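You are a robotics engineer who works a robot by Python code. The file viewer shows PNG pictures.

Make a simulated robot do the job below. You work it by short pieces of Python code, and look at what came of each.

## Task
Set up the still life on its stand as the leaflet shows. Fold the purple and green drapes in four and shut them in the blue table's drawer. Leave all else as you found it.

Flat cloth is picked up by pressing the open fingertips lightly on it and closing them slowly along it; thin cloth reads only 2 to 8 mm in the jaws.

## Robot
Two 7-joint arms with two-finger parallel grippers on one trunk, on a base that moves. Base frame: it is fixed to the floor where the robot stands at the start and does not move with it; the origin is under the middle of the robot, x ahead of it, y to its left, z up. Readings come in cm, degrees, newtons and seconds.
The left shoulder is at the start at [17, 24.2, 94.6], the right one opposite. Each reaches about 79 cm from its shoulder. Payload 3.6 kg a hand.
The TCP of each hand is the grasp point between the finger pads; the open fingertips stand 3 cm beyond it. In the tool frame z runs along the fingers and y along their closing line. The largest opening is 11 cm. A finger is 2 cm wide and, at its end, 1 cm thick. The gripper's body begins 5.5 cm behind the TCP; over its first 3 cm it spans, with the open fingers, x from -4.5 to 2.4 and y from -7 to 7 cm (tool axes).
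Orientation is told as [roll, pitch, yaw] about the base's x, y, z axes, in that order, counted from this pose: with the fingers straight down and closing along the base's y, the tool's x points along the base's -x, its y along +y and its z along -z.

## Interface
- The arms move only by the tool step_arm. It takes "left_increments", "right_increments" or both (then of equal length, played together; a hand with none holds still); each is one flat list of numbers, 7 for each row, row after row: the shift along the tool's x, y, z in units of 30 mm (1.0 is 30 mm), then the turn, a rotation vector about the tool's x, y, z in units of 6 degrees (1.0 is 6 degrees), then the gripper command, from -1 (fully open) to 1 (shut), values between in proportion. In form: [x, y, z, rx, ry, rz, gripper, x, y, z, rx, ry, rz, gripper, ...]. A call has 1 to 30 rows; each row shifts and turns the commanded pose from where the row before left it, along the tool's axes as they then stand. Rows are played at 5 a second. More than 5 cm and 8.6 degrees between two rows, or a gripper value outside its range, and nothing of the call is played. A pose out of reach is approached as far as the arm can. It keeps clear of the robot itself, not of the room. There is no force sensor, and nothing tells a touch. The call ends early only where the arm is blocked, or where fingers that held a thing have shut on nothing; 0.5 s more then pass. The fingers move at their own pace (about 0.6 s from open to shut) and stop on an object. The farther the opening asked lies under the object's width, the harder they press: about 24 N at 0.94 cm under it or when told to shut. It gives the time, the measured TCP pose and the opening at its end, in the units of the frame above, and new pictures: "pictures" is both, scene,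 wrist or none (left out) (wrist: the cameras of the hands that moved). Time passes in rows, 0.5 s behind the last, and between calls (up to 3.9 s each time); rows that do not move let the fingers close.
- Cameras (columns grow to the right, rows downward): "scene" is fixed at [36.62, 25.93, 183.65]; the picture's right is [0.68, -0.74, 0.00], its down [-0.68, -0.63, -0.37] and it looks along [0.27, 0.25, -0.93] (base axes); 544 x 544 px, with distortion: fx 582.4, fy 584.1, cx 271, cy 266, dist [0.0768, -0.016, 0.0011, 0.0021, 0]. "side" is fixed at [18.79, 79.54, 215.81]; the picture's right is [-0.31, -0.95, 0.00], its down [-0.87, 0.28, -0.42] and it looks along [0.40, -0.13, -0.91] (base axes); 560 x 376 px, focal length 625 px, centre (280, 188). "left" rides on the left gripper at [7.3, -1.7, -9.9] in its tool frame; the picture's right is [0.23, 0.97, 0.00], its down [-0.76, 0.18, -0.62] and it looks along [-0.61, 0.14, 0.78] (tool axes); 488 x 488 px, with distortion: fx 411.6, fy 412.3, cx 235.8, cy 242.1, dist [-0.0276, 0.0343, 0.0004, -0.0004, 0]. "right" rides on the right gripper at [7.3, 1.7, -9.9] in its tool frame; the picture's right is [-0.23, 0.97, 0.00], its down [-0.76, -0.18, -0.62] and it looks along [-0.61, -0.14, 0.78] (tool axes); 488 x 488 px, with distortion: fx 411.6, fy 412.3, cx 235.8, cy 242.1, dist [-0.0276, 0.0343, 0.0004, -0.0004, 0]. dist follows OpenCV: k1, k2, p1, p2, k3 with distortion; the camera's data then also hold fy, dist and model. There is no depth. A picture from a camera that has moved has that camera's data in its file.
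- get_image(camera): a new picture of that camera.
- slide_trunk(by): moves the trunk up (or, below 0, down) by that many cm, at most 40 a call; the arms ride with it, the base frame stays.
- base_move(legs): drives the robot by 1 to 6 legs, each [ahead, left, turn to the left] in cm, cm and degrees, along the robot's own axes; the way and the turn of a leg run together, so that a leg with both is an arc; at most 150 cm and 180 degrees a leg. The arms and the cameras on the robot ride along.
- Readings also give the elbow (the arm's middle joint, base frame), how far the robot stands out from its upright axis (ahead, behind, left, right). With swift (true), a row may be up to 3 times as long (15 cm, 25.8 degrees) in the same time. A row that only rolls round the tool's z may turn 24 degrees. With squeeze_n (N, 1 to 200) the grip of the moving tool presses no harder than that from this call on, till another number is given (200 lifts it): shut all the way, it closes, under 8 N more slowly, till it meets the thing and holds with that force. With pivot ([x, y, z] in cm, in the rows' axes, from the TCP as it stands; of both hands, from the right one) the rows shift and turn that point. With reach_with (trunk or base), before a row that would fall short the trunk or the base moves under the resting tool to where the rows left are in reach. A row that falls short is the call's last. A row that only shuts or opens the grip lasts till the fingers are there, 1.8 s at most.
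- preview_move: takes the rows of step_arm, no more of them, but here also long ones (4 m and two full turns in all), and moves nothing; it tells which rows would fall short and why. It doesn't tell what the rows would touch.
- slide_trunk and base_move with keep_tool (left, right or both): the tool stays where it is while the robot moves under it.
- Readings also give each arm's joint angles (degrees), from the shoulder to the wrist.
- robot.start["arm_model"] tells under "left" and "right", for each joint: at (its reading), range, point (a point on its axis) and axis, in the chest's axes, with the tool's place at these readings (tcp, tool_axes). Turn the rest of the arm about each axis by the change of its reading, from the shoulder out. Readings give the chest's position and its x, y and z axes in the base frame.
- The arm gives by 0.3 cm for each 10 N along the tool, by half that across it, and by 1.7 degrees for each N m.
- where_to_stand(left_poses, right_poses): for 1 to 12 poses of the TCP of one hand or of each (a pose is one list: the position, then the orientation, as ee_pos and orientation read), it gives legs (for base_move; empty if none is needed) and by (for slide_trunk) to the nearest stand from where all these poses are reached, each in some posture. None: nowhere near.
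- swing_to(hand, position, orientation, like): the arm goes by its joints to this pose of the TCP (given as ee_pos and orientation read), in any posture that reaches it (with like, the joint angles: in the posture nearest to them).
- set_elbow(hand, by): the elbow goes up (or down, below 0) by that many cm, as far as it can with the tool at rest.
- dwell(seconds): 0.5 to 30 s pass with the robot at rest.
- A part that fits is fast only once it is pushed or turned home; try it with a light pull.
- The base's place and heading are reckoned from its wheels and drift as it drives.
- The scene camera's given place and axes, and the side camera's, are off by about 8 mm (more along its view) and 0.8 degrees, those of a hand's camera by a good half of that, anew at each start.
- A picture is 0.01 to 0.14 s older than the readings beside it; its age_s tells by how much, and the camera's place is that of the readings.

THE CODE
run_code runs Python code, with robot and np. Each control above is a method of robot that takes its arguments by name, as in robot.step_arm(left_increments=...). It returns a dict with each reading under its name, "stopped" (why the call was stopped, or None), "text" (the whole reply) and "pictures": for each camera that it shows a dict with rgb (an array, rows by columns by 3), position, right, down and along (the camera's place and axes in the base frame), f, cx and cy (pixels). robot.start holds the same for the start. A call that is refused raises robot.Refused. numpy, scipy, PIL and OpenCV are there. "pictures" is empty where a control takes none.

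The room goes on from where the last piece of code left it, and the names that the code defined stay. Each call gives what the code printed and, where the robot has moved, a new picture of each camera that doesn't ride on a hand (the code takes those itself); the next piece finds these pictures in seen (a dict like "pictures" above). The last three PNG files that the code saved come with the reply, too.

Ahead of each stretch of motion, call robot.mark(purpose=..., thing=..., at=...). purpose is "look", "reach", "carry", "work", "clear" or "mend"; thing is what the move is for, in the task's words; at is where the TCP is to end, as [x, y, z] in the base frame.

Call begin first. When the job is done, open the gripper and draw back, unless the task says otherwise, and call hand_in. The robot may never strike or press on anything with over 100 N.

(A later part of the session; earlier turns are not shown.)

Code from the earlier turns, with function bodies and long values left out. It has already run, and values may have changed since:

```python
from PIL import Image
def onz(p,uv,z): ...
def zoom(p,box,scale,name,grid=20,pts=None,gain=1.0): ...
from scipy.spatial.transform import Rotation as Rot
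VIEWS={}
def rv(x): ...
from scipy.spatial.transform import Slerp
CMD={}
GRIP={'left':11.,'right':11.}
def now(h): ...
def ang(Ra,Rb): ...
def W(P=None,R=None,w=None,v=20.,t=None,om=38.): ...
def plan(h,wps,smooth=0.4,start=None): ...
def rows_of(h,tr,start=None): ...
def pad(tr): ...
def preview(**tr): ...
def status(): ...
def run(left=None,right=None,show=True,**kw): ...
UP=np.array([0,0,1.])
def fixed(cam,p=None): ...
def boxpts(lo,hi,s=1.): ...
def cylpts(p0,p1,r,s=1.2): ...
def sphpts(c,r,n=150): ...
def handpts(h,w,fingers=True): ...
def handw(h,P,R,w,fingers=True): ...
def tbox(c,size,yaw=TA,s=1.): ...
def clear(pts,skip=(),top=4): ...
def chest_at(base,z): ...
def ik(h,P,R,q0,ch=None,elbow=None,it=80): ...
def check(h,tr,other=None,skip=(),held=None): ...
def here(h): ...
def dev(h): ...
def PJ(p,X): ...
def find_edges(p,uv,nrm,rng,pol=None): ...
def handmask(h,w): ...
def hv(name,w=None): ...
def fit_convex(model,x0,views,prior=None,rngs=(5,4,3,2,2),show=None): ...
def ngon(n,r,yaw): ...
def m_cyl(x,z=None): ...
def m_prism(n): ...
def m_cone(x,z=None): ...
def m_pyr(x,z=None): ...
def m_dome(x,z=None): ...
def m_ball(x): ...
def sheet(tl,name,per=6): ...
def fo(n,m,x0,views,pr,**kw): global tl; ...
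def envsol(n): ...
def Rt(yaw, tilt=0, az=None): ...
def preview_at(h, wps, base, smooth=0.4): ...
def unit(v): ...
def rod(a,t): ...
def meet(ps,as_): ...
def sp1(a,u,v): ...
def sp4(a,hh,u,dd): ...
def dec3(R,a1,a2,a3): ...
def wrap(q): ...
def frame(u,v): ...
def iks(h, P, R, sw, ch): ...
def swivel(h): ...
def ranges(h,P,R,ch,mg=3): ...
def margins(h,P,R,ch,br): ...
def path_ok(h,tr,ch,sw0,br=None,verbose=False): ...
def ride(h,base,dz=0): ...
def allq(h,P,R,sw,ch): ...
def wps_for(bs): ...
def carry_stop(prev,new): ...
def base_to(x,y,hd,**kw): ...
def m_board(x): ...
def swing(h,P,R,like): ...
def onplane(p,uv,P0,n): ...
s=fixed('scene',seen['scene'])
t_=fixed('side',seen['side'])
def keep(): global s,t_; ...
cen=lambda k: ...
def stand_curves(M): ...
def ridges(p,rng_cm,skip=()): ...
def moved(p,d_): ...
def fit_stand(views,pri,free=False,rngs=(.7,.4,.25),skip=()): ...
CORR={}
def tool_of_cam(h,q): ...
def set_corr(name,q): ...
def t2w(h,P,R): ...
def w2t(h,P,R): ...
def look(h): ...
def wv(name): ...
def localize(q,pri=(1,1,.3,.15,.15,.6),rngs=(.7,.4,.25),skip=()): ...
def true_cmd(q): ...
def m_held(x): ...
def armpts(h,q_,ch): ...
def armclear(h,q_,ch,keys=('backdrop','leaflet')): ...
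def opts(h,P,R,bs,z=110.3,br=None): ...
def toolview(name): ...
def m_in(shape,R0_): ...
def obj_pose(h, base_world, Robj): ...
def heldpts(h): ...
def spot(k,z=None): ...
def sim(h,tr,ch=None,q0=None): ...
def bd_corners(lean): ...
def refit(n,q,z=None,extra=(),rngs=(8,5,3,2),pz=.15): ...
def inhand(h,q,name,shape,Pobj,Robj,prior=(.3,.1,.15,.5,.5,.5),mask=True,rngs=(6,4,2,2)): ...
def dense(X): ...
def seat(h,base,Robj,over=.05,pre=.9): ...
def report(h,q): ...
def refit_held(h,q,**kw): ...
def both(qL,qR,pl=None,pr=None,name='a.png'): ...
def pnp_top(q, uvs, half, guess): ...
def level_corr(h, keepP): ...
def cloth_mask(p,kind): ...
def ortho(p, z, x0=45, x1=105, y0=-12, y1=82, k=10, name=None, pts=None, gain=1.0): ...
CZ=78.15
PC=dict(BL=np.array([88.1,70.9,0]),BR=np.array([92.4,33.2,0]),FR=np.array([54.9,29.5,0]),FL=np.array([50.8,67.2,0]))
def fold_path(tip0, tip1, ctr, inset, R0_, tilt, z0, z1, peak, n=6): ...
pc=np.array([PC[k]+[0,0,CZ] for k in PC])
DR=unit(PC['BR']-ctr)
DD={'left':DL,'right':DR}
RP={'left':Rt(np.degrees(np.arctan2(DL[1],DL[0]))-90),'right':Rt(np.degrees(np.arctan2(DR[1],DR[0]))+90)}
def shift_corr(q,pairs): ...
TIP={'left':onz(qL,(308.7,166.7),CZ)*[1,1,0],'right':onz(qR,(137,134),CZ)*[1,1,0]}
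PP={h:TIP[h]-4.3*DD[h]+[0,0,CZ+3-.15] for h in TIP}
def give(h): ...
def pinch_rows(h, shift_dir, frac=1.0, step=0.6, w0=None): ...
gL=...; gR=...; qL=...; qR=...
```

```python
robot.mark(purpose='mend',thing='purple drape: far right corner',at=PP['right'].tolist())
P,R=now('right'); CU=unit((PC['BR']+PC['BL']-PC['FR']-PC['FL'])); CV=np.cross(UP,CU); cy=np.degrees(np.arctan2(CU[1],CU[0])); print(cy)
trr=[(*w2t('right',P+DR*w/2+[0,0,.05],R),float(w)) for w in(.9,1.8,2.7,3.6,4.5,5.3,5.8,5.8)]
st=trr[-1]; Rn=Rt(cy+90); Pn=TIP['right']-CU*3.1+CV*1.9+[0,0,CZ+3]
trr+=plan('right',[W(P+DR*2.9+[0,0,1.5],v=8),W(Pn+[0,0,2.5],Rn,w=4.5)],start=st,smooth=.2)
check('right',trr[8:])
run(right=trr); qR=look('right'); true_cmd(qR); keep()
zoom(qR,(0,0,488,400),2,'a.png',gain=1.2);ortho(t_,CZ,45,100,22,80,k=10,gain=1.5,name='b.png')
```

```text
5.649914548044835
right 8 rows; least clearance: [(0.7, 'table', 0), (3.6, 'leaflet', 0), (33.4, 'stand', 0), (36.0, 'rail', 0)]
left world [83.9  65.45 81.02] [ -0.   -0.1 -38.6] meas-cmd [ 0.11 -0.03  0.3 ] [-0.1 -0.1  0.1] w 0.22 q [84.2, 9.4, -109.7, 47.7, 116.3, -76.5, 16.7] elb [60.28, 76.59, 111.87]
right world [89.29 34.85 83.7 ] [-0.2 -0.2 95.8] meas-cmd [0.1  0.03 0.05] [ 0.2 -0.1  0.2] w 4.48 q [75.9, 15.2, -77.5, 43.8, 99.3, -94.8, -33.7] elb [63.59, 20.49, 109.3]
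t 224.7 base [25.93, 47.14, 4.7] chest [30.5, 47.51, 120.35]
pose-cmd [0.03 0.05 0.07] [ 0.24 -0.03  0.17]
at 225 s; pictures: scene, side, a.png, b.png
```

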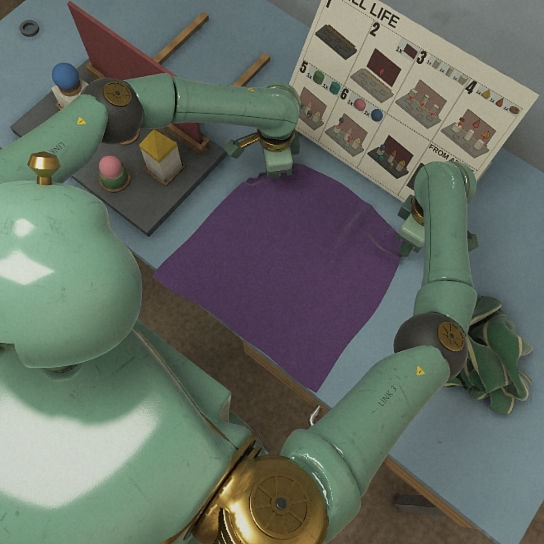

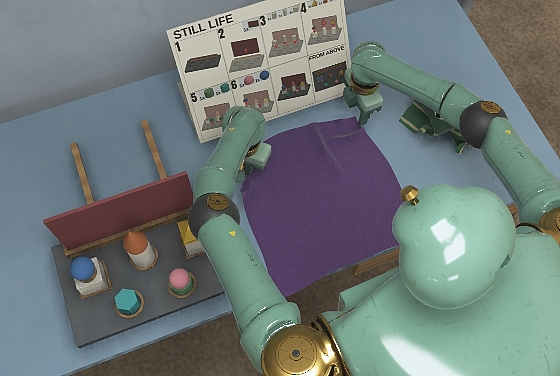

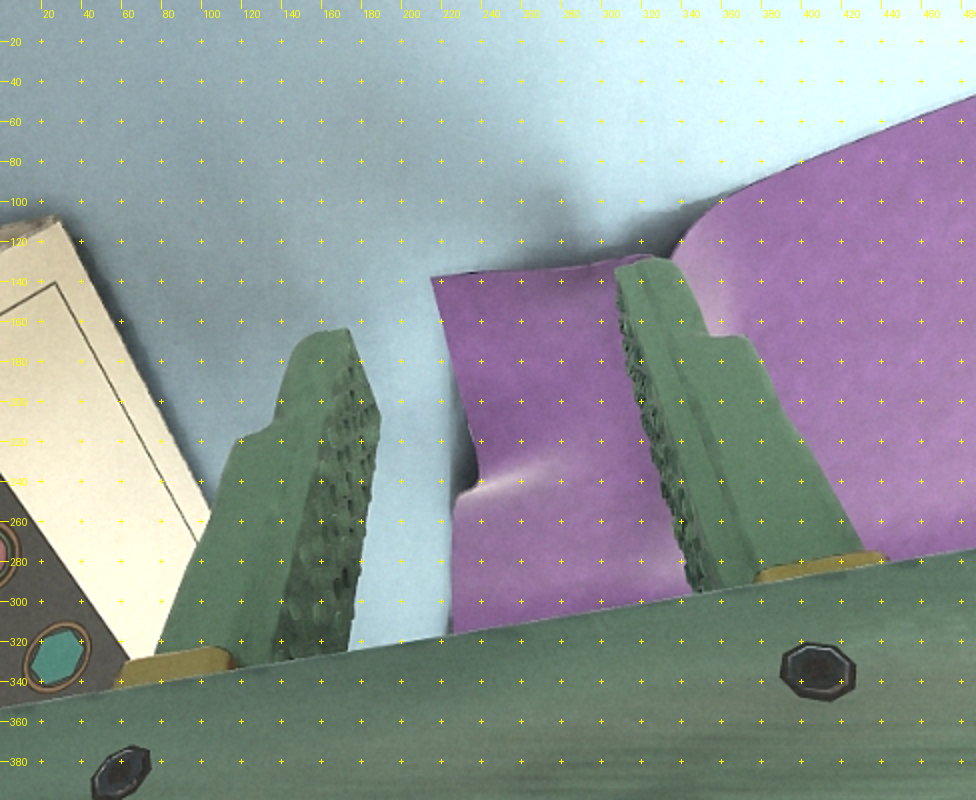

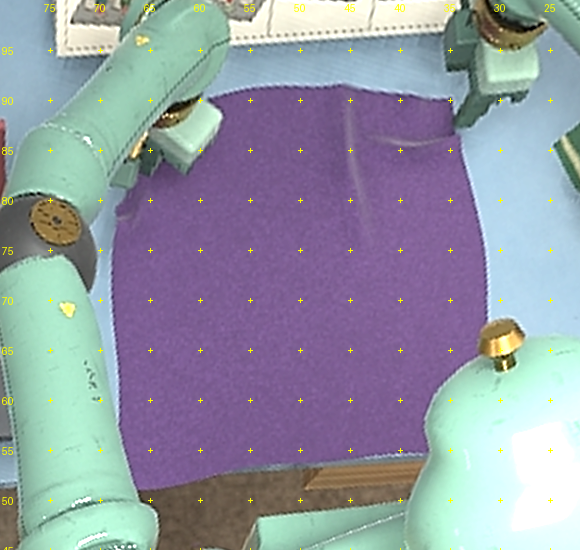

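```python
tipR=onz(qR,(214.5,137.5),CZ); print(tipR,onz(qR,(310,130),CZ+.3),onz(qR,(340,122),CZ+1),onz(qR,(370,93),CZ),onz(qR,(237,235),CZ))
zoom(qR,(0,280,120,360),6,'b.png',grid=0,gain=1.3)
Pn=tipR*[1,1,0]-CU*(.7+2.25)+CV*1.6+[0,0,80.85]
robot.mark(purpose='work',thing='purple drape: pinch the far right corner',at=Pn.tolist())
run(right=plan('right',[W(Pn+[0,0,1.5],Rn,t=.5),W(Pn,v=2.5)],smooth=.2),show=False)
gR,qR=give('right');print(gR); q0=qR
if gR[2]>.1:
    run(right=pinch_rows('right',-CU,frac=.3,step=.5)); gR,qR=give('right');print(gR)
both(q0,qR)
```

```text
[90.33 34.57 78.15] [86.62 34.62 78.45] [85.63 34.13 79.15] [84.34 33.59 78.15] [90.08 39.53 78.15]
[ 0.05 -0.07  0.26]
left world [83.87 65.44 81.02] [ -0.   -0.1 -38.6] meas-cmd [ 0.08 -0.04  0.3 ] [-0.1 -0.1  0.1] w 0.22 q [84.2, 9.4, -109.7, 47.7, 116.2, -76.4, 16.7] elb [60.28, 76.59, 111.87]
right world [86.78 35.83 81.11] [-0.4 -0.2 95.9] meas-cmd [0.16 0.01 0.26] [ 0.2 -0.3  0.3] w 0.22 q [72.3, 17.6, -78.7, 51.9, 96.3, -92.5, -28.7] elb [62.7, 19.12, 107.5]
t 230.6 base [25.93, 47.14, 4.7] chest [30.46, 47.52, 120.35]
[0.09 0.03 0.28]
at 231 s; pictures: scene, side, b.png, a.png
```

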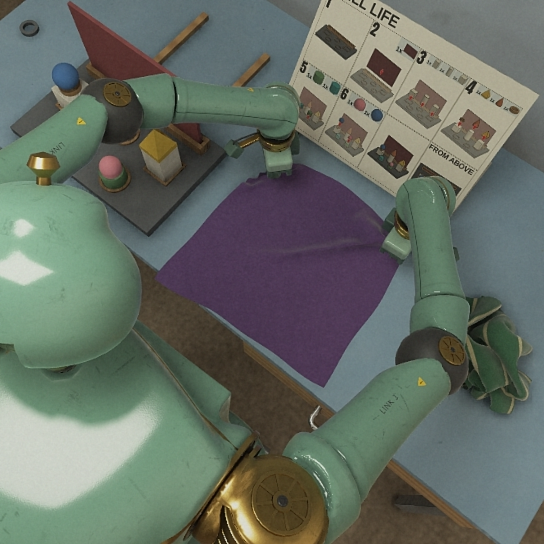

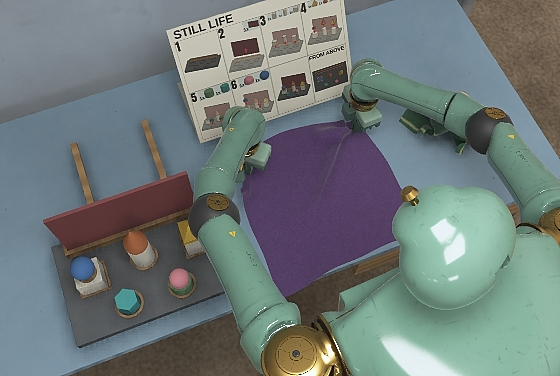

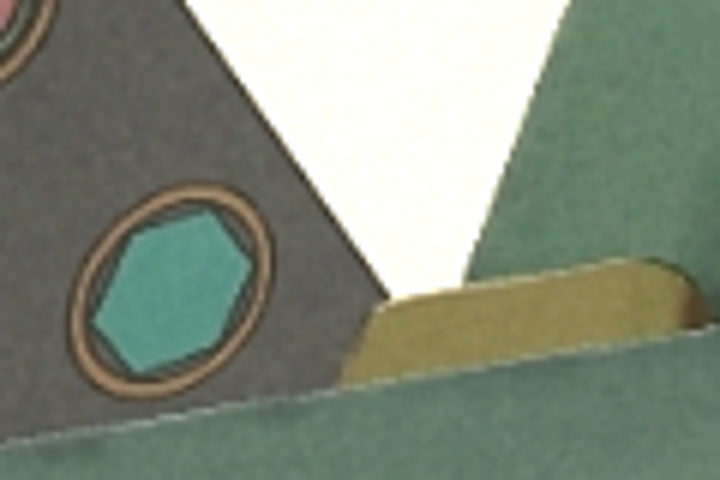

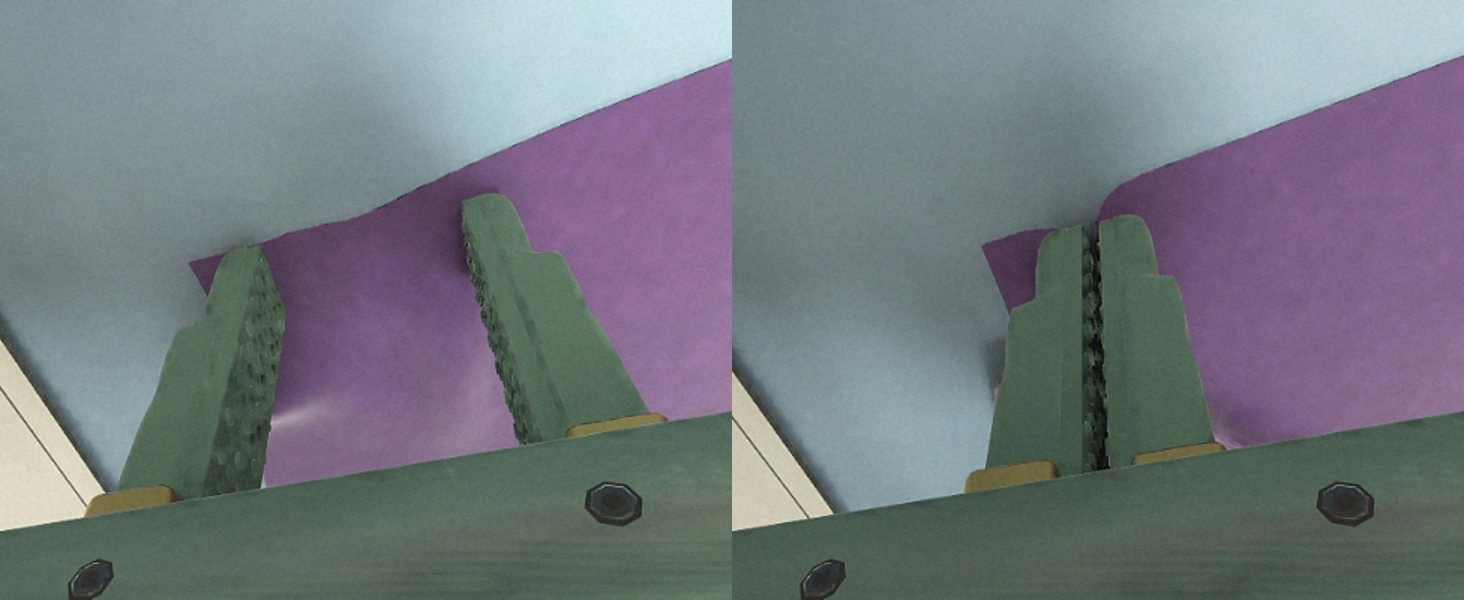

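```python
def tipw(h): P,R=now(h); return P+3*R[:,2],R
def arch(a0,a1,R0_,R1_,peak,fs):
    sl=Slerp([0,1],Rot.from_matrix([R0_,R1_])); out=[]
    for f_ in fs:
        u=(1-np.cos(np.pi*f_))/2*.6+f_*.4; R=sl(min(1,f_*1.2)).as_matrix(); p=a0+(a1-a0)*u+UP*peak*(.6*np.sin(np.pi*f_)+.4*(1-abs(2*f_-1))); out.append((p-3*R[:,2],R))
    return out
A0={h:tipw(h) for h in('left','right')}
A1={'left':PC['FL']+3.3*CU-3.2*CV+[0,0,79.8],'right':np.array([57.2,30,0])+5*CU+1.6*CV+[0,0,79.8]}
R1={h:rv(-CV*30)@A0[h][1] for h in A0}; print(R1['left'][:,2])
robot.mark(purpose='work',thing='purple drape: first fold',at=(A1['left']+[0,0,3]).tolist())
trs={h:plan(h,[W(now(h)[0]+[0,0,1.5],t=.5)]+[W(P,R,t=.4) for P,R in arch(A0[h][0],A1[h],A0[h][1],R1[h],13,[.125,.25,.375,.5,.6])]) for h in A0}
check('left',trs['left'],trs['right']); r=preview(**trs)
if 'every row' in r['text']:
    run(**trs); qL=look('left');qR=look('right'); keep(); both(qL,qR)
    Image.fromarray(np.hstack([ortho(s,CZ,45,100,22,80,k=11,gain=1.7),ortho(t_,CZ,45,100,22,80,k=11,gain=1.5)])).save('b.png')
```

```text
[ 0.5   0.05 -0.87]
left 15 rows; least clearance: [(-0.1, 'table', 0), (6.4, 'leaflet', 0), (7.5, 'backdrop', 7), (9.2, 'stand', 0), (11.0, 'pyr', 5), (13.5, 'box', 10)]
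15 rows: every row is in reach
left world [64.14 64.56 93.52] [ 15.6 -15.  -40.7] meas-cmd [ 0.05 -0.09  0.12] [0.3 0.1 0.1] w 0.18 q [109.8, 32.4, -123.1, 133.5, 80.0, -82.6, 88.9] elb [56.59, 88.62, 124.3]
right world [70.01 33.35 93.41] [-21.4   0.1  95.4] meas-cmd [ 0.05  0.   -0.04] [-0.2  0.1 -0.2] w 0.18 q [77.8, 49.9, -86.5, 130.4, 84.2, -104.0, 23.7] elb [57.2, 3.41, 112.6]
t 234.0 base [25.93, 47.14, 4.7] chest [30.55, 47.48, 120.28]
at 234 s; pictures: scene, side, a.png, b.png
```

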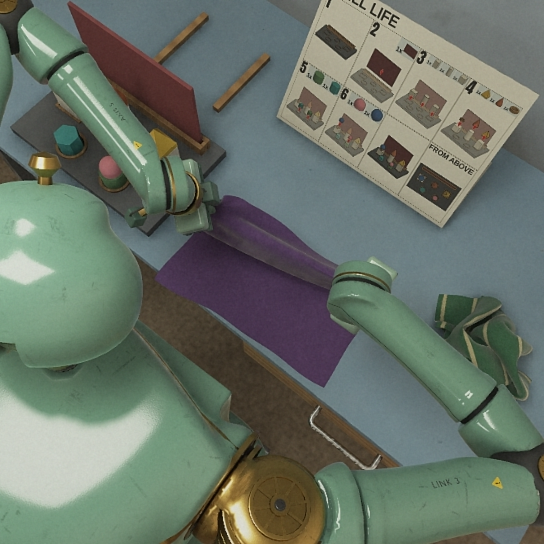

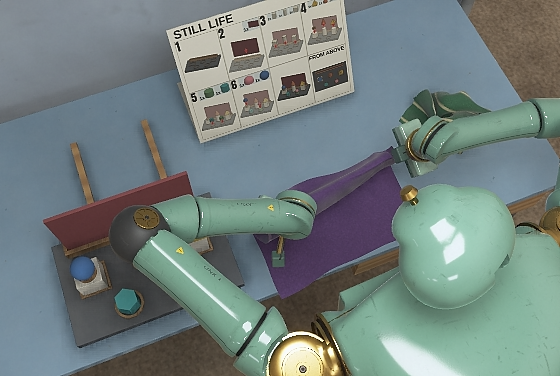

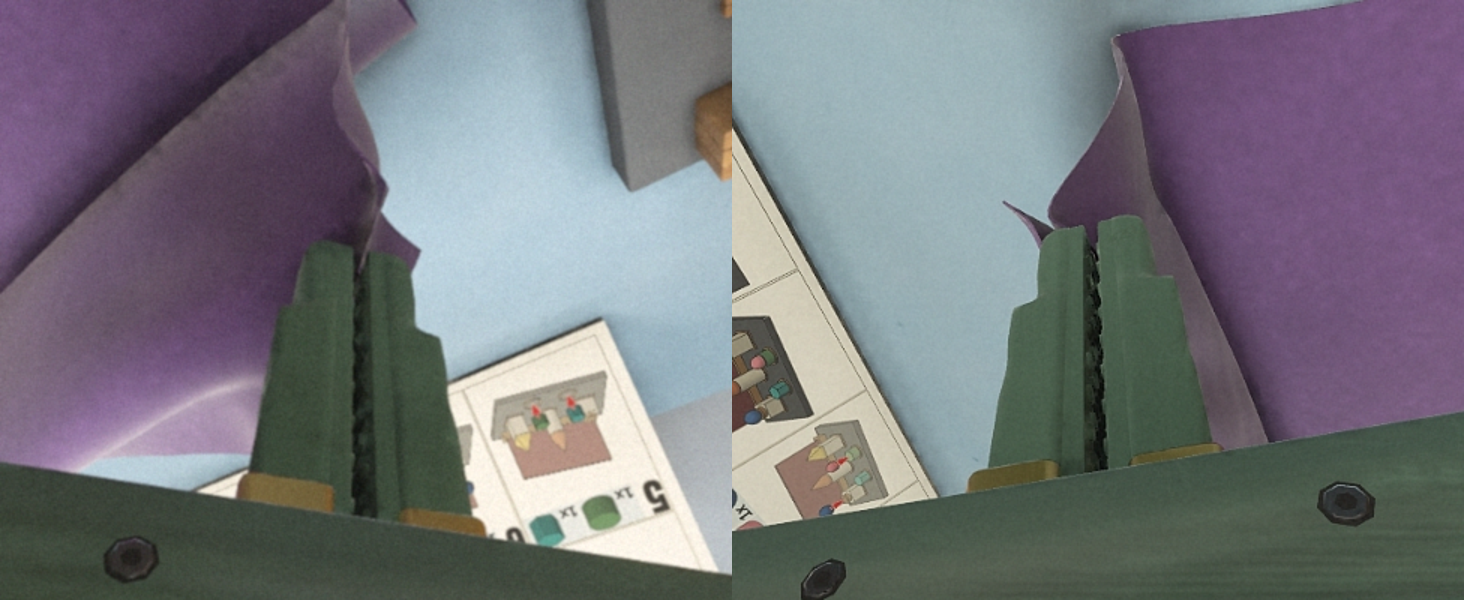

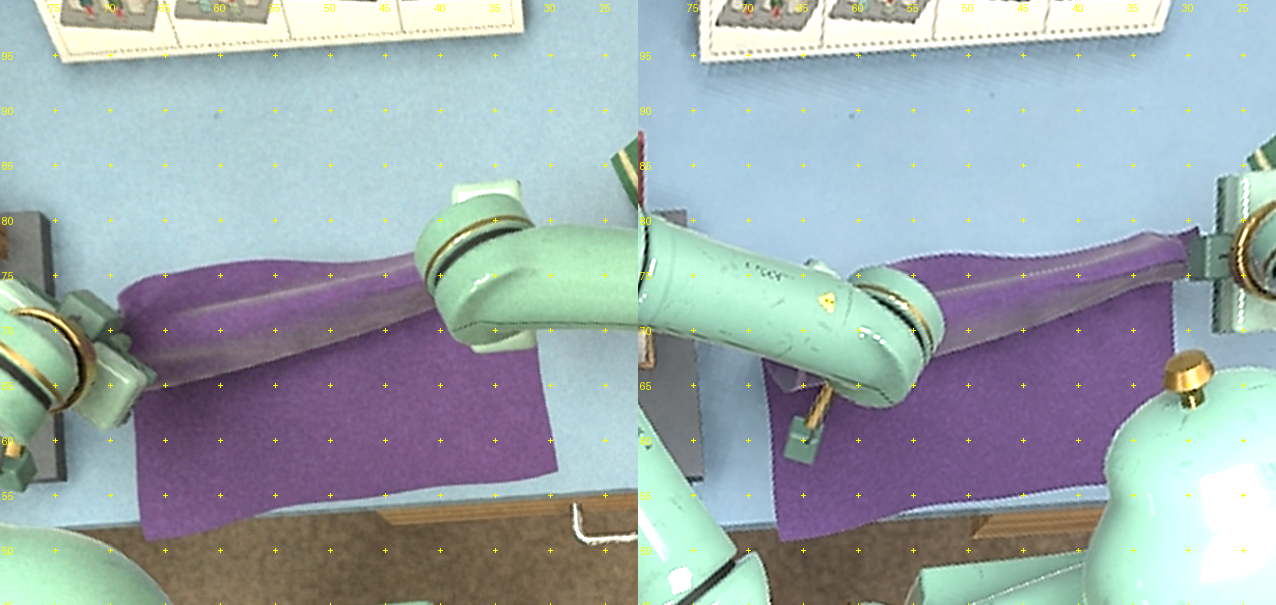

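```python
import inspect
status()
print(PC, A0, A1)
```

```text
left world [64.14 64.56 93.52] [ 15.6 -15.  -40.7] meas-cmd [ 0.05 -0.09  0.12] [0.3 0.1 0.1] w 0.18 q [109.8, 32.4, -123.1, 133.5, 80.0, -82.6, 88.9] elb [56.59, 88.62, 124.3]
right world [70.01 33.35 93.41] [-21.4   0.1  95.4] meas-cmd [ 0.05  0.   -0.04] [-0.2  0.1 -0.2] w 0.18 q [77.8, 49.9, -86.5, 130.4, 84.2, -104.0, 23.7] elb [57.2, 3.41, 112.6]
t 234.0 base [25.93, 47.14, 4.7] chest [30.55, 47.48, 120.28]
{'BL': array([88.1, 70.9,  0. ]), 'BR': array([92.4, 33.2,  0. ]), 'FR': array([54.9, 29.5,  0. ]), 'FL': array([50.8, 67.2,  0. ])} {'left': (array([83.79, 65.48, 77.72]), array([[-0.78,  0.62,  0.  ],
       [ 0.62,  0.78,  0.  ],
       [ 0.  ,  0.  , -1.  ]])), 'right': (array([86.62, 35.81, 77.85]), array([[ 0.1, -1. , -0. ],
       [-1. , -0.1,  0. ],
       [-0. , -0. , -1. ]]))} {'left': array([54.4 , 64.34, 79.8 ]), 'right': array([62.02, 32.08, 79.8 ])}
at 234 s; pictures: none, as the robot has not moved
```

```python
keep()
Image.fromarray(s['rgb']).resize((1088,1088),Image.LANCZOS).save('a.png')
Image.fromarray(t_['rgb']).resize((1120,752),Image.LANCZOS).save('b.png')
qL=look('left');qR=look('right');both(qL,qR)
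trs={}
for h in ('left','right'):
    wp=arch(A0[h][0],A1[h],A0[h][1],R1[h],13,[.75,.875,1])
    print(h,[(p.round(1),) for p,R in wp], R1[h].round(2))
    trs[h]=plan(h,[W(p,R,v=14) for p,R in wp])
r=preview(**trs)
for h in trs: print(sim(h,trs[h]))
```

```text
left [(array([58.6, 64.4, 90.2]),), (array([55. , 64.3, 86.5]),), (array([52.9, 64.2, 82.4]),)] [[-0.69  0.53  0.5 ]
 [ 0.63  0.77  0.05]
 [-0.36  0.35 -0.87]]
right [(array([65.3, 32.7, 90.2]),), (array([62.3, 32.2, 86.5]),), (array([60.5, 31.9, 82.4]),)] [[ 0.1  -0.86  0.5 ]
 [-1.   -0.09  0.05]
 [-0.   -0.5  -0.87]]
8 rows: every row is in reach
left min-norm sim: end [  85.   22. -139.  139.   52. -110.  128.] elbow [ 57.91  84.06 111.24] arm clearance [23. 23. 23. 21. 19. 17. 16. 16.] err 0.29
[(array([ 108.85,   32.7 , -123.87,  134.79,   77.51,  -83.36,   91.08]), np.float64(0.00026343926640952104), array([ 56.54,  88.71, 123.8 ]), np.float64(22.82956288237954)), (array([ 106.92,   31.74, -125.71,  137.93,   73.04,  -86.74,   97.76]), np.float64(0.001870016817934444), array([ 56.91,  88.32, 122.84]), np.float64(23.184953642680753)), (array([ 103.62,   29.78, -128.55,  141.39,   67.6 ,  -92.55,  106.97]), np.float64(0.004614224775921276), array([ 57.54,  87.49, 121.17]), np.float64(22.672023979273316)), (array([  99.31,   27.39, -131.61,  143.  ,   62.97,  -99.01,  115.39]), np.float64(0.203002465724585), array([ 58.13,  86.43, 118.94]), np.float64(20.840981771535752)), (array([  94.31,   25.15, -134.63,  143.  ,   58.98, -104.81,  122.02]), np.float64(0.2875475744992424), array([ 58.41,  85.42, 116.3 ]), np.float64(18.916606808911208)), (array([  89.31,   23.49, -137.24,  141.97,   55.34, -108.55,  126.18]), np.float64(0.0007535310799364337), array([ 58.3 ,  84.64, 113.66]), np.float64(17.28127649709332)),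 (array([  85.92,   22.58, -138.88,  140.16,   52.7 , -109.74,  127.86]), np.float64(0.0004303564004506226), array([ 58.04,  84.21, 111.88]), np.float64(16.44021042454903)), (array([  84.68,   22.26, -139.46,  139.42,   51.73, -110.05,  128.37]), np.float64(0.010832308638246182), array([ 57.91,  84.06, 111.24]), np.float64(16.1917981123975))]
right min-norm sim: end [  56.   52. -101.  138.   41. -101.   37.] elbow [ 51.88   2.01 105.4 ] arm clearance [42. 43. 45. 46. 47. 47. 47. 47.] err 0.01
[(array([  76.86,   50.34,  -86.88,  131.7 ,   82.06, -103.75,   24.47]), np.float64(0.00011294769639052405), array([ 56.92,   3.14, 112.3 ]), np.float64(41.705411099116006)), (array([  74.47,   51.28,  -88.38,  134.9 ,   76.96, -104.1 ,   27.34]), np.float64(0.0005889421145385279), array([ 56.24,   2.72, 111.51]), np.float64(43.00378149328796)), (array([  70.82,   52.23,  -90.75,  138.46,   69.52, -104.87,   31.02]), np.float64(0.0013686277589069526), array([ 55.3 ,   2.29, 110.31]), np.float64(44.645389153418364)), (array([  66.74,   52.74,  -93.36,  140.53,   61.66, -105.36,   33.83]), np.float64(0.0012241000429173213), array([ 54.34,   2.01, 108.98]), np.float64(45.90111995863863)), (array([  62.64,   52.86,  -96.  ,  140.89,   53.9 , -104.92,   35.54]), np.float64(0.0009309018587001565), array([ 53.39,   1.89, 107.63]), np.float64(46.660550120001986)), (array([  59.05,   52.65,  -98.45,  139.77,   47.06, -103.4 ,   36.34]), np.float64(0.0006365330017653173), array([ 52.55,   1.89, 106.44]), np.float64(46.942026936225986)), (array([  56.83,   52.31, -100.09,  138.24,   42.78, -101.72,   36.59]), np.float64(0.0002904881852616533), array([ 52.05,   1.97, 105.67]), np.float64(46.90945946306554)), (array([  56.05,   52.15, -100.69,  137.61,   41.26, -101.09,   36.7 ]), np.float64(0.010564479732313668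), array([ 51.88,   2.01, 105.4 ]), np.float64(46.9035529689685))]
at 234 s; pictures: scene, side, b.png, a.png
```

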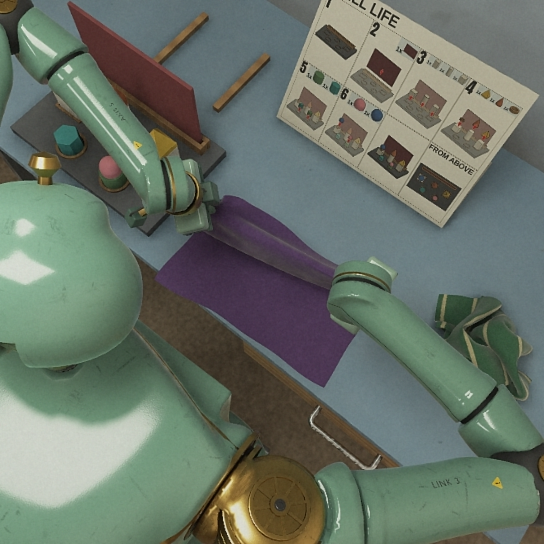

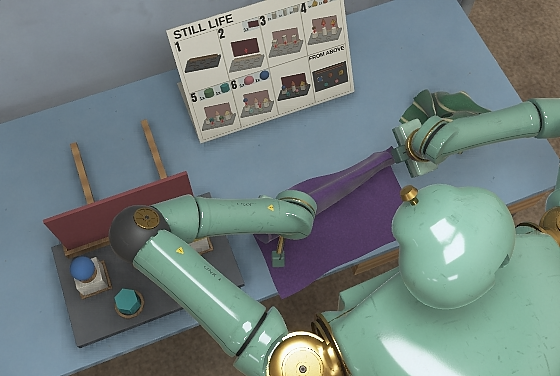

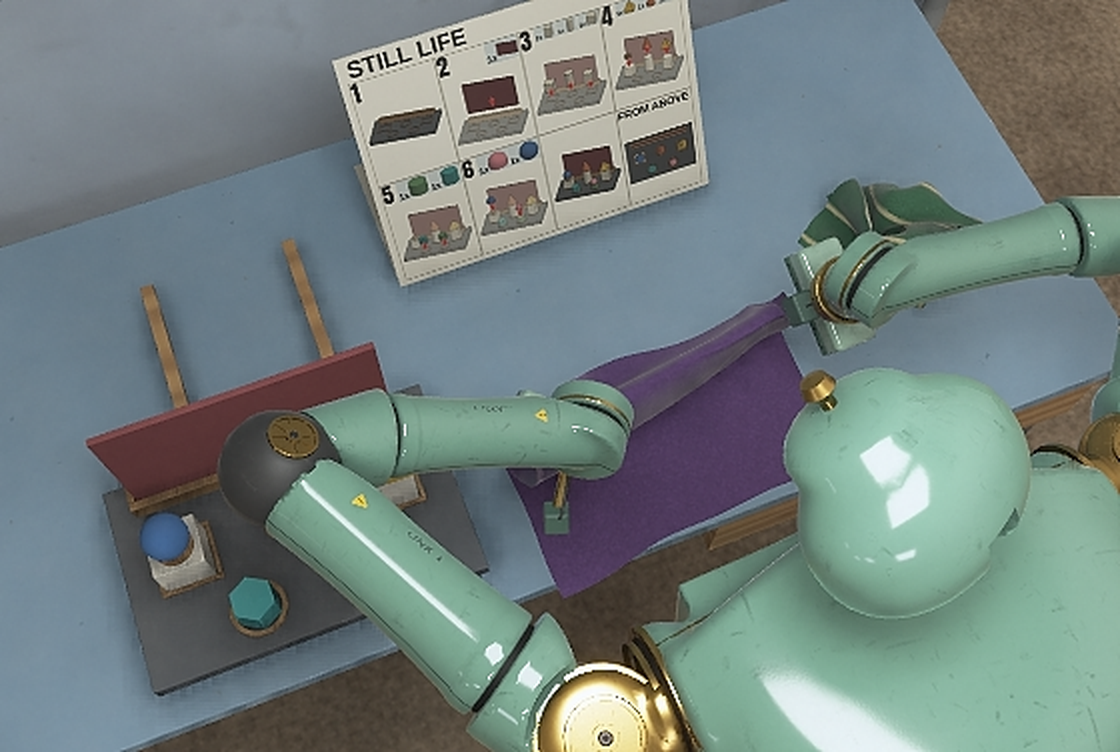

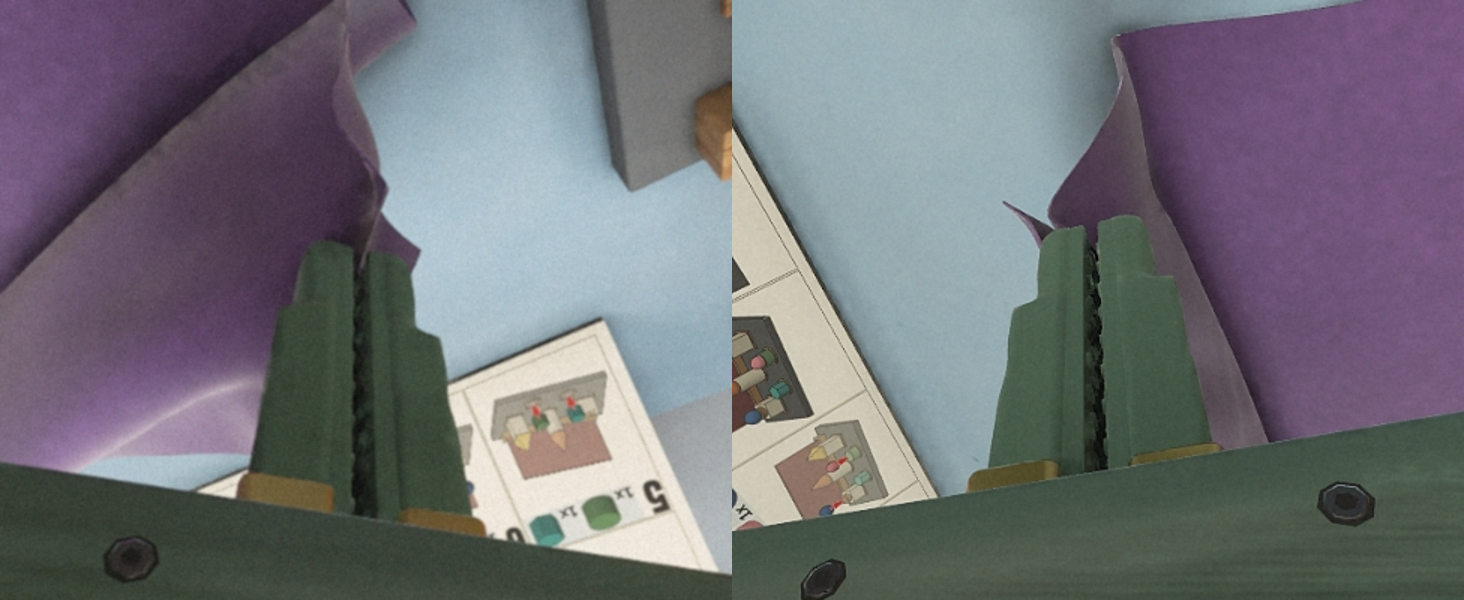

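```python
for h in ('left','right'):
    wp=arch(A0[h][0],A1[h],A0[h][1],R1[h],13,[.75,.875,.93])
    trs[h]=plan(h,[W(p,R,t=t) for (p,R),t in zip(wp,(.55,.45,.25))])
r=preview(**trs)
if 'every row' in r['text']:
    robot.mark(purpose='work',thing='purple drape',at=[float(x) for x in trs['left'][-1][0]])
    run(**trs)
keep();qL=look('left');qR=look('right');both(qL,qR)
ortho(s,CZ,40,100,15,80,12,'b.png',gain=1.4);ortho(t_,CZ,40,100,15,80,12,'c.png',gain=1.3)
```

```text
9 rows: every row is in reach
left world [53.96 64.19 84.85] [ 22.  -21.1 -42.9] meas-cmd [ 0.02 -0.04  0.1 ] [-0.1 -0.1 -0.1] w 0.18 q [78.0, 32.0, -126.4, 142.4, 54.8, -115.8, 117.0] elb [54.71, 88.29, 109.11]
right world [61.44 32.04 84.68] [-30.    0.2  95.5] meas-cmd [ 0.05 -0.03 -0.08] [-0.2 -0.1 -0.1] w 0.18 q [58.9, 52.7, -98.7, 140.0, 46.9, -103.9, 36.7] elb [52.5, 1.88, 106.4]
t 236.4 base [25.93, 47.14, 4.7] chest [30.52, 47.49, 120.3]
at 237 s; pictures: scene, side, a.png, b.png, c.png
```

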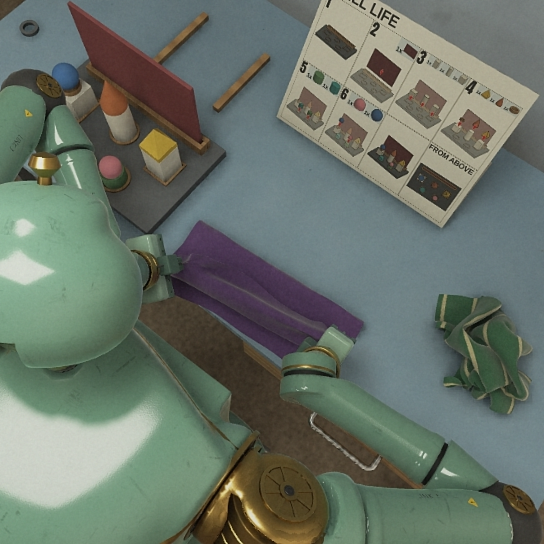

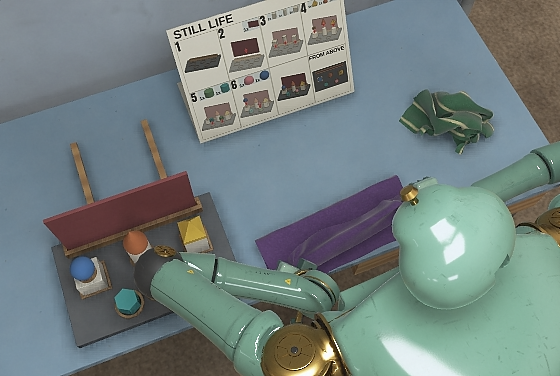

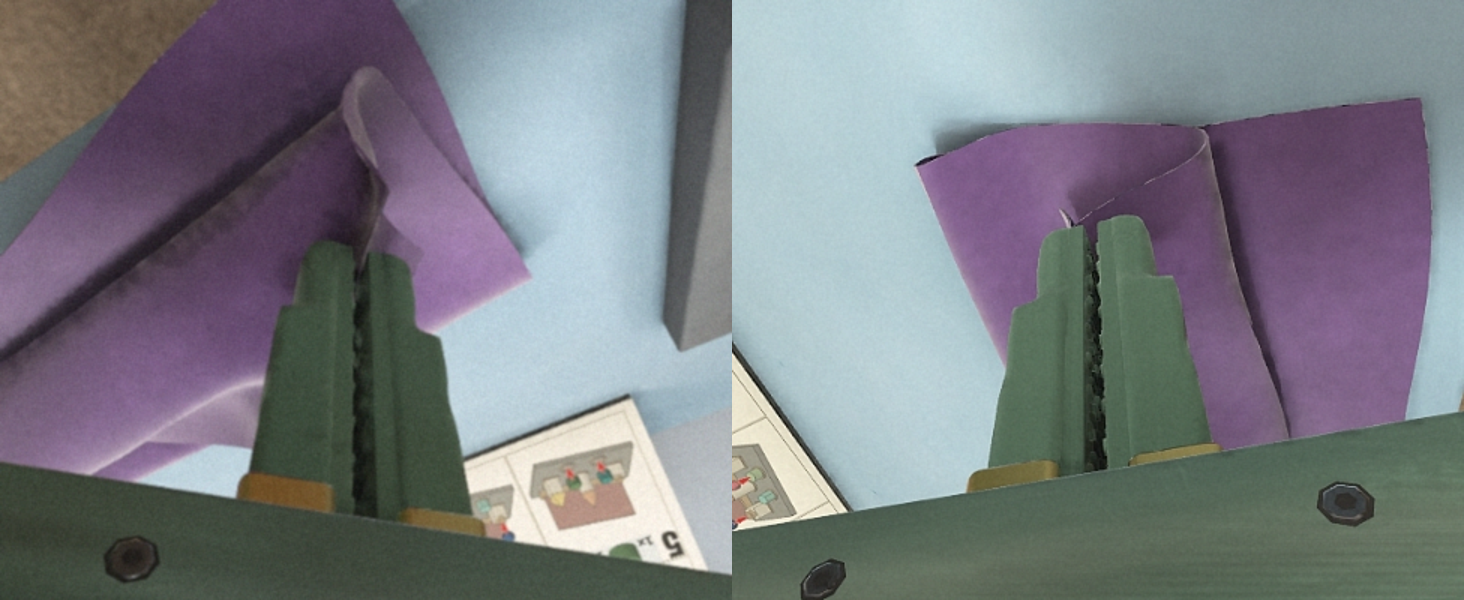

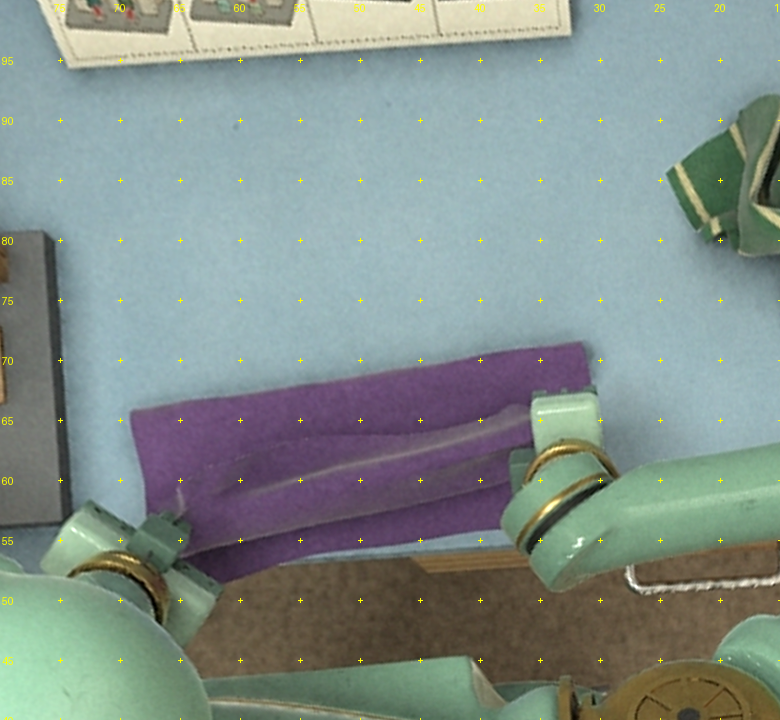

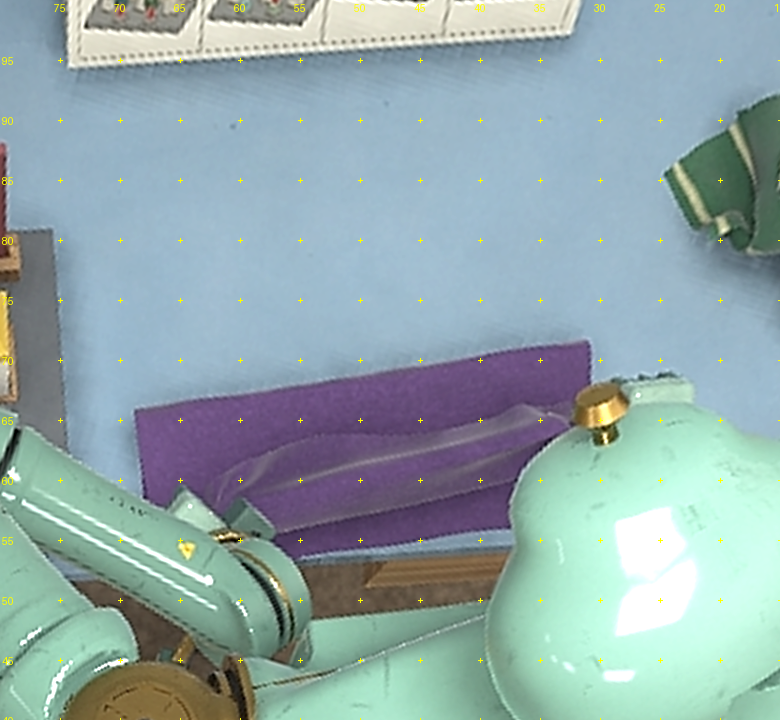

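```python
def pR(u,v): return ((u-732)/1.5,v/1.5)
def pL(u,v): return (u/1.5,v/1.5)
print(list(VIEWS)[-6:])
for nm,uv,z in (('near corner',(1420,98),CZ),('near edge',(1405,420),CZ),('fold',(918,163),CZ+.4),('fold far',(1003,365),CZ+.4),('bulge',(1205,130),CZ+.7),('side mid',(1100,124),CZ+.2)):
    print('R',nm,onz(qR,pR(*uv),z).round(2))
for nm,uv,z in (('fold',(530,275),CZ+.4),('fold2',(425,332),CZ+.4),('bulge',(362,68),CZ+1.),('side',(395,0),CZ),('side2',(480,200),CZ),('near',(218,0),CZ-.3),('near2',(0,245),CZ)):
    print('L',nm,onz(qL,pL(*uv),z).round(2))
oL=wv(list(VIEWS)[-4]); oR=wv(list(VIEWS)[-3])
print(oL['name'],oR['name'])
print('old R foot',onz(oR,pR(1115,37),CZ+.3).round(2),onz(oR,pR(1365,0),CZ).round(2),'old L foot',onz(oL,pL(415,22),CZ+.4).round(2),onz(oL,pL(355,70),CZ+.4).round(2))
print('tips',tipw('left'),tipw('right'))
ortho(qR,CZ,50,80,22,48,25,'a.png',gain=1.2);ortho(qL,CZ,45,75,50,76,25,'b.png',gain=1.2)
Image.fromarray(np.hstack([zoom(qL,(150,0,400,250),3,None,grid=0,gain=1.4),zoom(qR,(100,30,350,280),3,None,grid=0,gain=1.4)])).save('c.png')
```

```text
['L159', 'R160', 'L161', 'R162', 'L163', 'R164']
R near corner [57.12 29.68 78.15]
R near edge [55.8  38.78 78.15]
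R fold [71.67 32.11 78.55]
R fold far [70.69 40.86 78.55]
R bulge [61.49 30.31 78.85]
R side mid [64.62 30.53 78.35]
L fold [66.12 69.02 78.55]
L fold2 [67.33 64.22 78.55]
L bulge [52.79 66.62 79.15]
L side [52.54 67.76 78.15]
L side2 [60.52 68.13 78.15]
L near [50.84 64.6  77.85]
L near2 [53.23 56.26 78.15]
L161 R162
old R foot [74.56 31.68 78.45] [66.14 31.13 78.15] old L foot [67.75 68.73 78.55] [68.33 66.1  78.55]
tips (array([55.43, 64.38, 82.16]), array([[-0.69,  0.53,  0.5 ],
       [ 0.63,  0.77,  0.05],
       [-0.36,  0.35, -0.87]])) (array([62.88, 32.22, 82.16]), array([[ 0.1 , -0.86,  0.5 ],
       [-1.  , -0.09,  0.05],
       [-0.  , -0.5 , -0.87]]))
at 237 s; pictures: a.png, b.png, c.png
```

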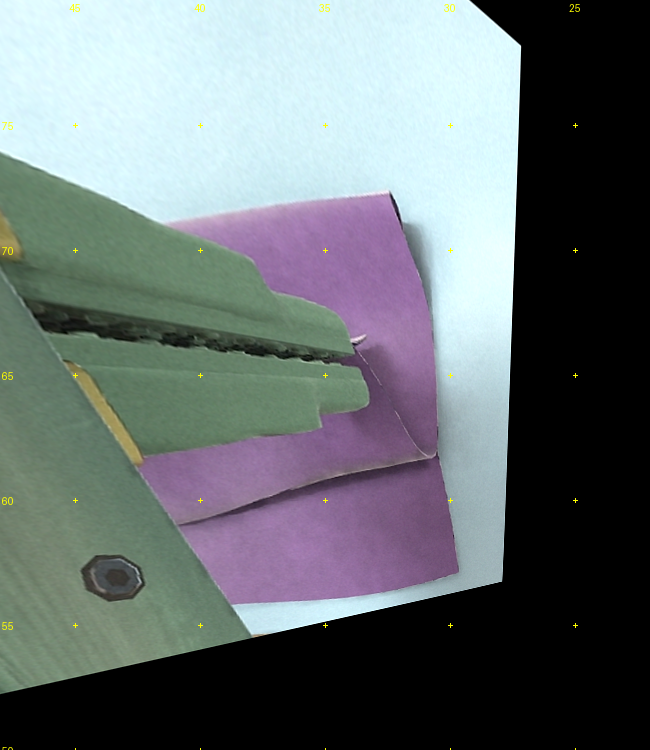

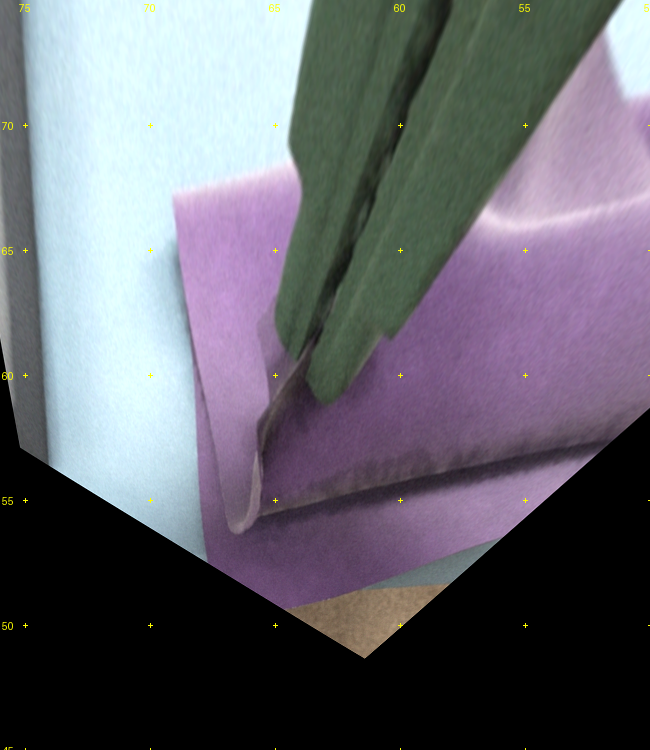

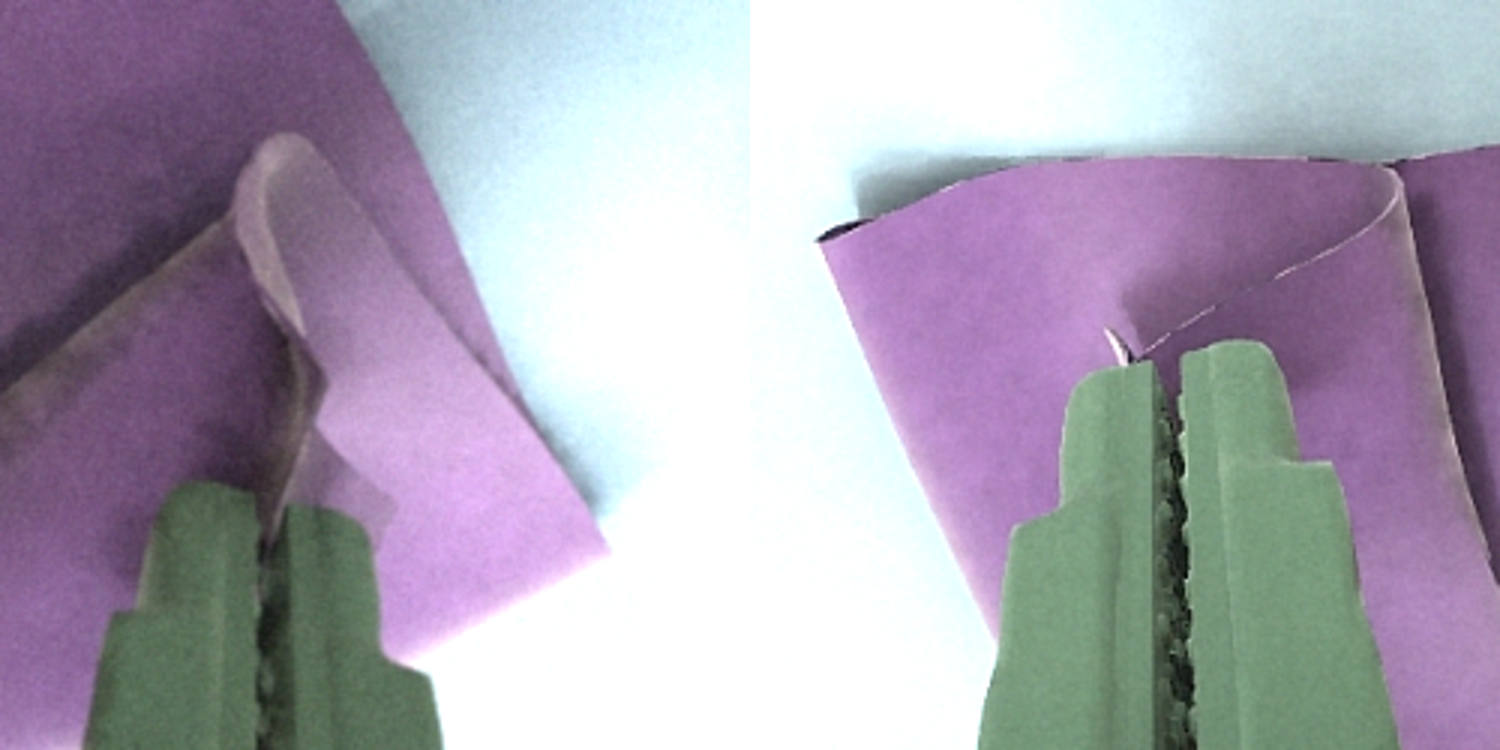

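```python
NR={'left':np.array([50.7,67.55,CZ]),'right':np.array([57.12,29.68,CZ])}
lat={'left':-3.5,'right':1.8}
def tipP(h,xh,H): return NR[h]+xh*CU+lat[h]*CV+H*UP
print(CU,CV,[ (tipw(h)[0]-NR[h])@np.c_[CU,CV,UP] for h in NR])
def Rh(h,f): return Slerp([0,1],Rot.from_matrix([A0[h][1],R1[h]]))(f).as_matrix()
path={'right':[(13,7.5,.9),(20.5,8.6,.7),(16.6,8.6,.7),(11,3,.7)],'left':[(12,8,.9),(21.3,9.8,.7),(16.4,9.8,.7),(9.6,3,.7)]}
for h in path:
    trs[h]=plan(h,[W(tipP(h,x,H)-3*Rh(h,f)[:,2],Rh(h,f),t=t) for (x,H,f),t in zip(path[h],(.6,.7,.6,1.0))],smooth=.3)
r=preview(**trs)
for h in trs: check(h,trs[h])
if 'every row' in r['text']:
    robot.mark(purpose='work',thing='purple drape',at=[float(x) for x in trs['left'][-1][0]])
    run(**trs)
keep();qL=look('left');qR=look('right');both(qL,qR)
ortho(s,CZ,40,100,15,80,12,'b.png',gain=1.4);ortho(t_,CZ,40,100,15,80,12,'c.png',gain=1.3)
```

```text
[1.  0.1 0. ] [-0.1  1.   0. ] [array([ 4.4 , -3.62,  4.01]), array([5.99, 1.96, 4.01])]
16 rows: every row is in reach
left 16 rows; least clearance: [(2.6, 'table', 15), (8.0, 'stand', 14), (9.3, 'backdrop', 6), (9.4, 'pyr', 12), (10.0, 'box', 12)]
right 16 rows; least clearance: [(2.8, 'table', 15), (21.7, 'leaflet', 6), (38.5, 'stand', 15), (41.3, 'backdrop', 6), (42.2, 'pyr', 14)]
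left world [59.44 64.88 84.05] [ 15.1 -15.  -40.5] meas-cmd [-0.09 -0.03  0.1 ] [-0.  -0.2  0.2] w 0.18 q [85.3, 35.7, -120.8, 132.5, 61.9, -92.6, 94.9] elb [54.99, 90.0, 112.79]
right world [66.84 32.39 83.88] [-21.2   0.1  95.5] meas-cmd [ 0.02 -0.06 -0.07] [-0.1 -0.3 -0.1] w 0.18 q [65.8, 50.4, -93.9, 127.8, 62.8, -93.7, 22.8] elb [54.91, 3.01, 108.09]
t 240.4 base [25.93, 47.14, 4.7] chest [30.53, 47.52, 120.2]
at 240 s; pictures: scene, side, a.png, b.png, c.png
```

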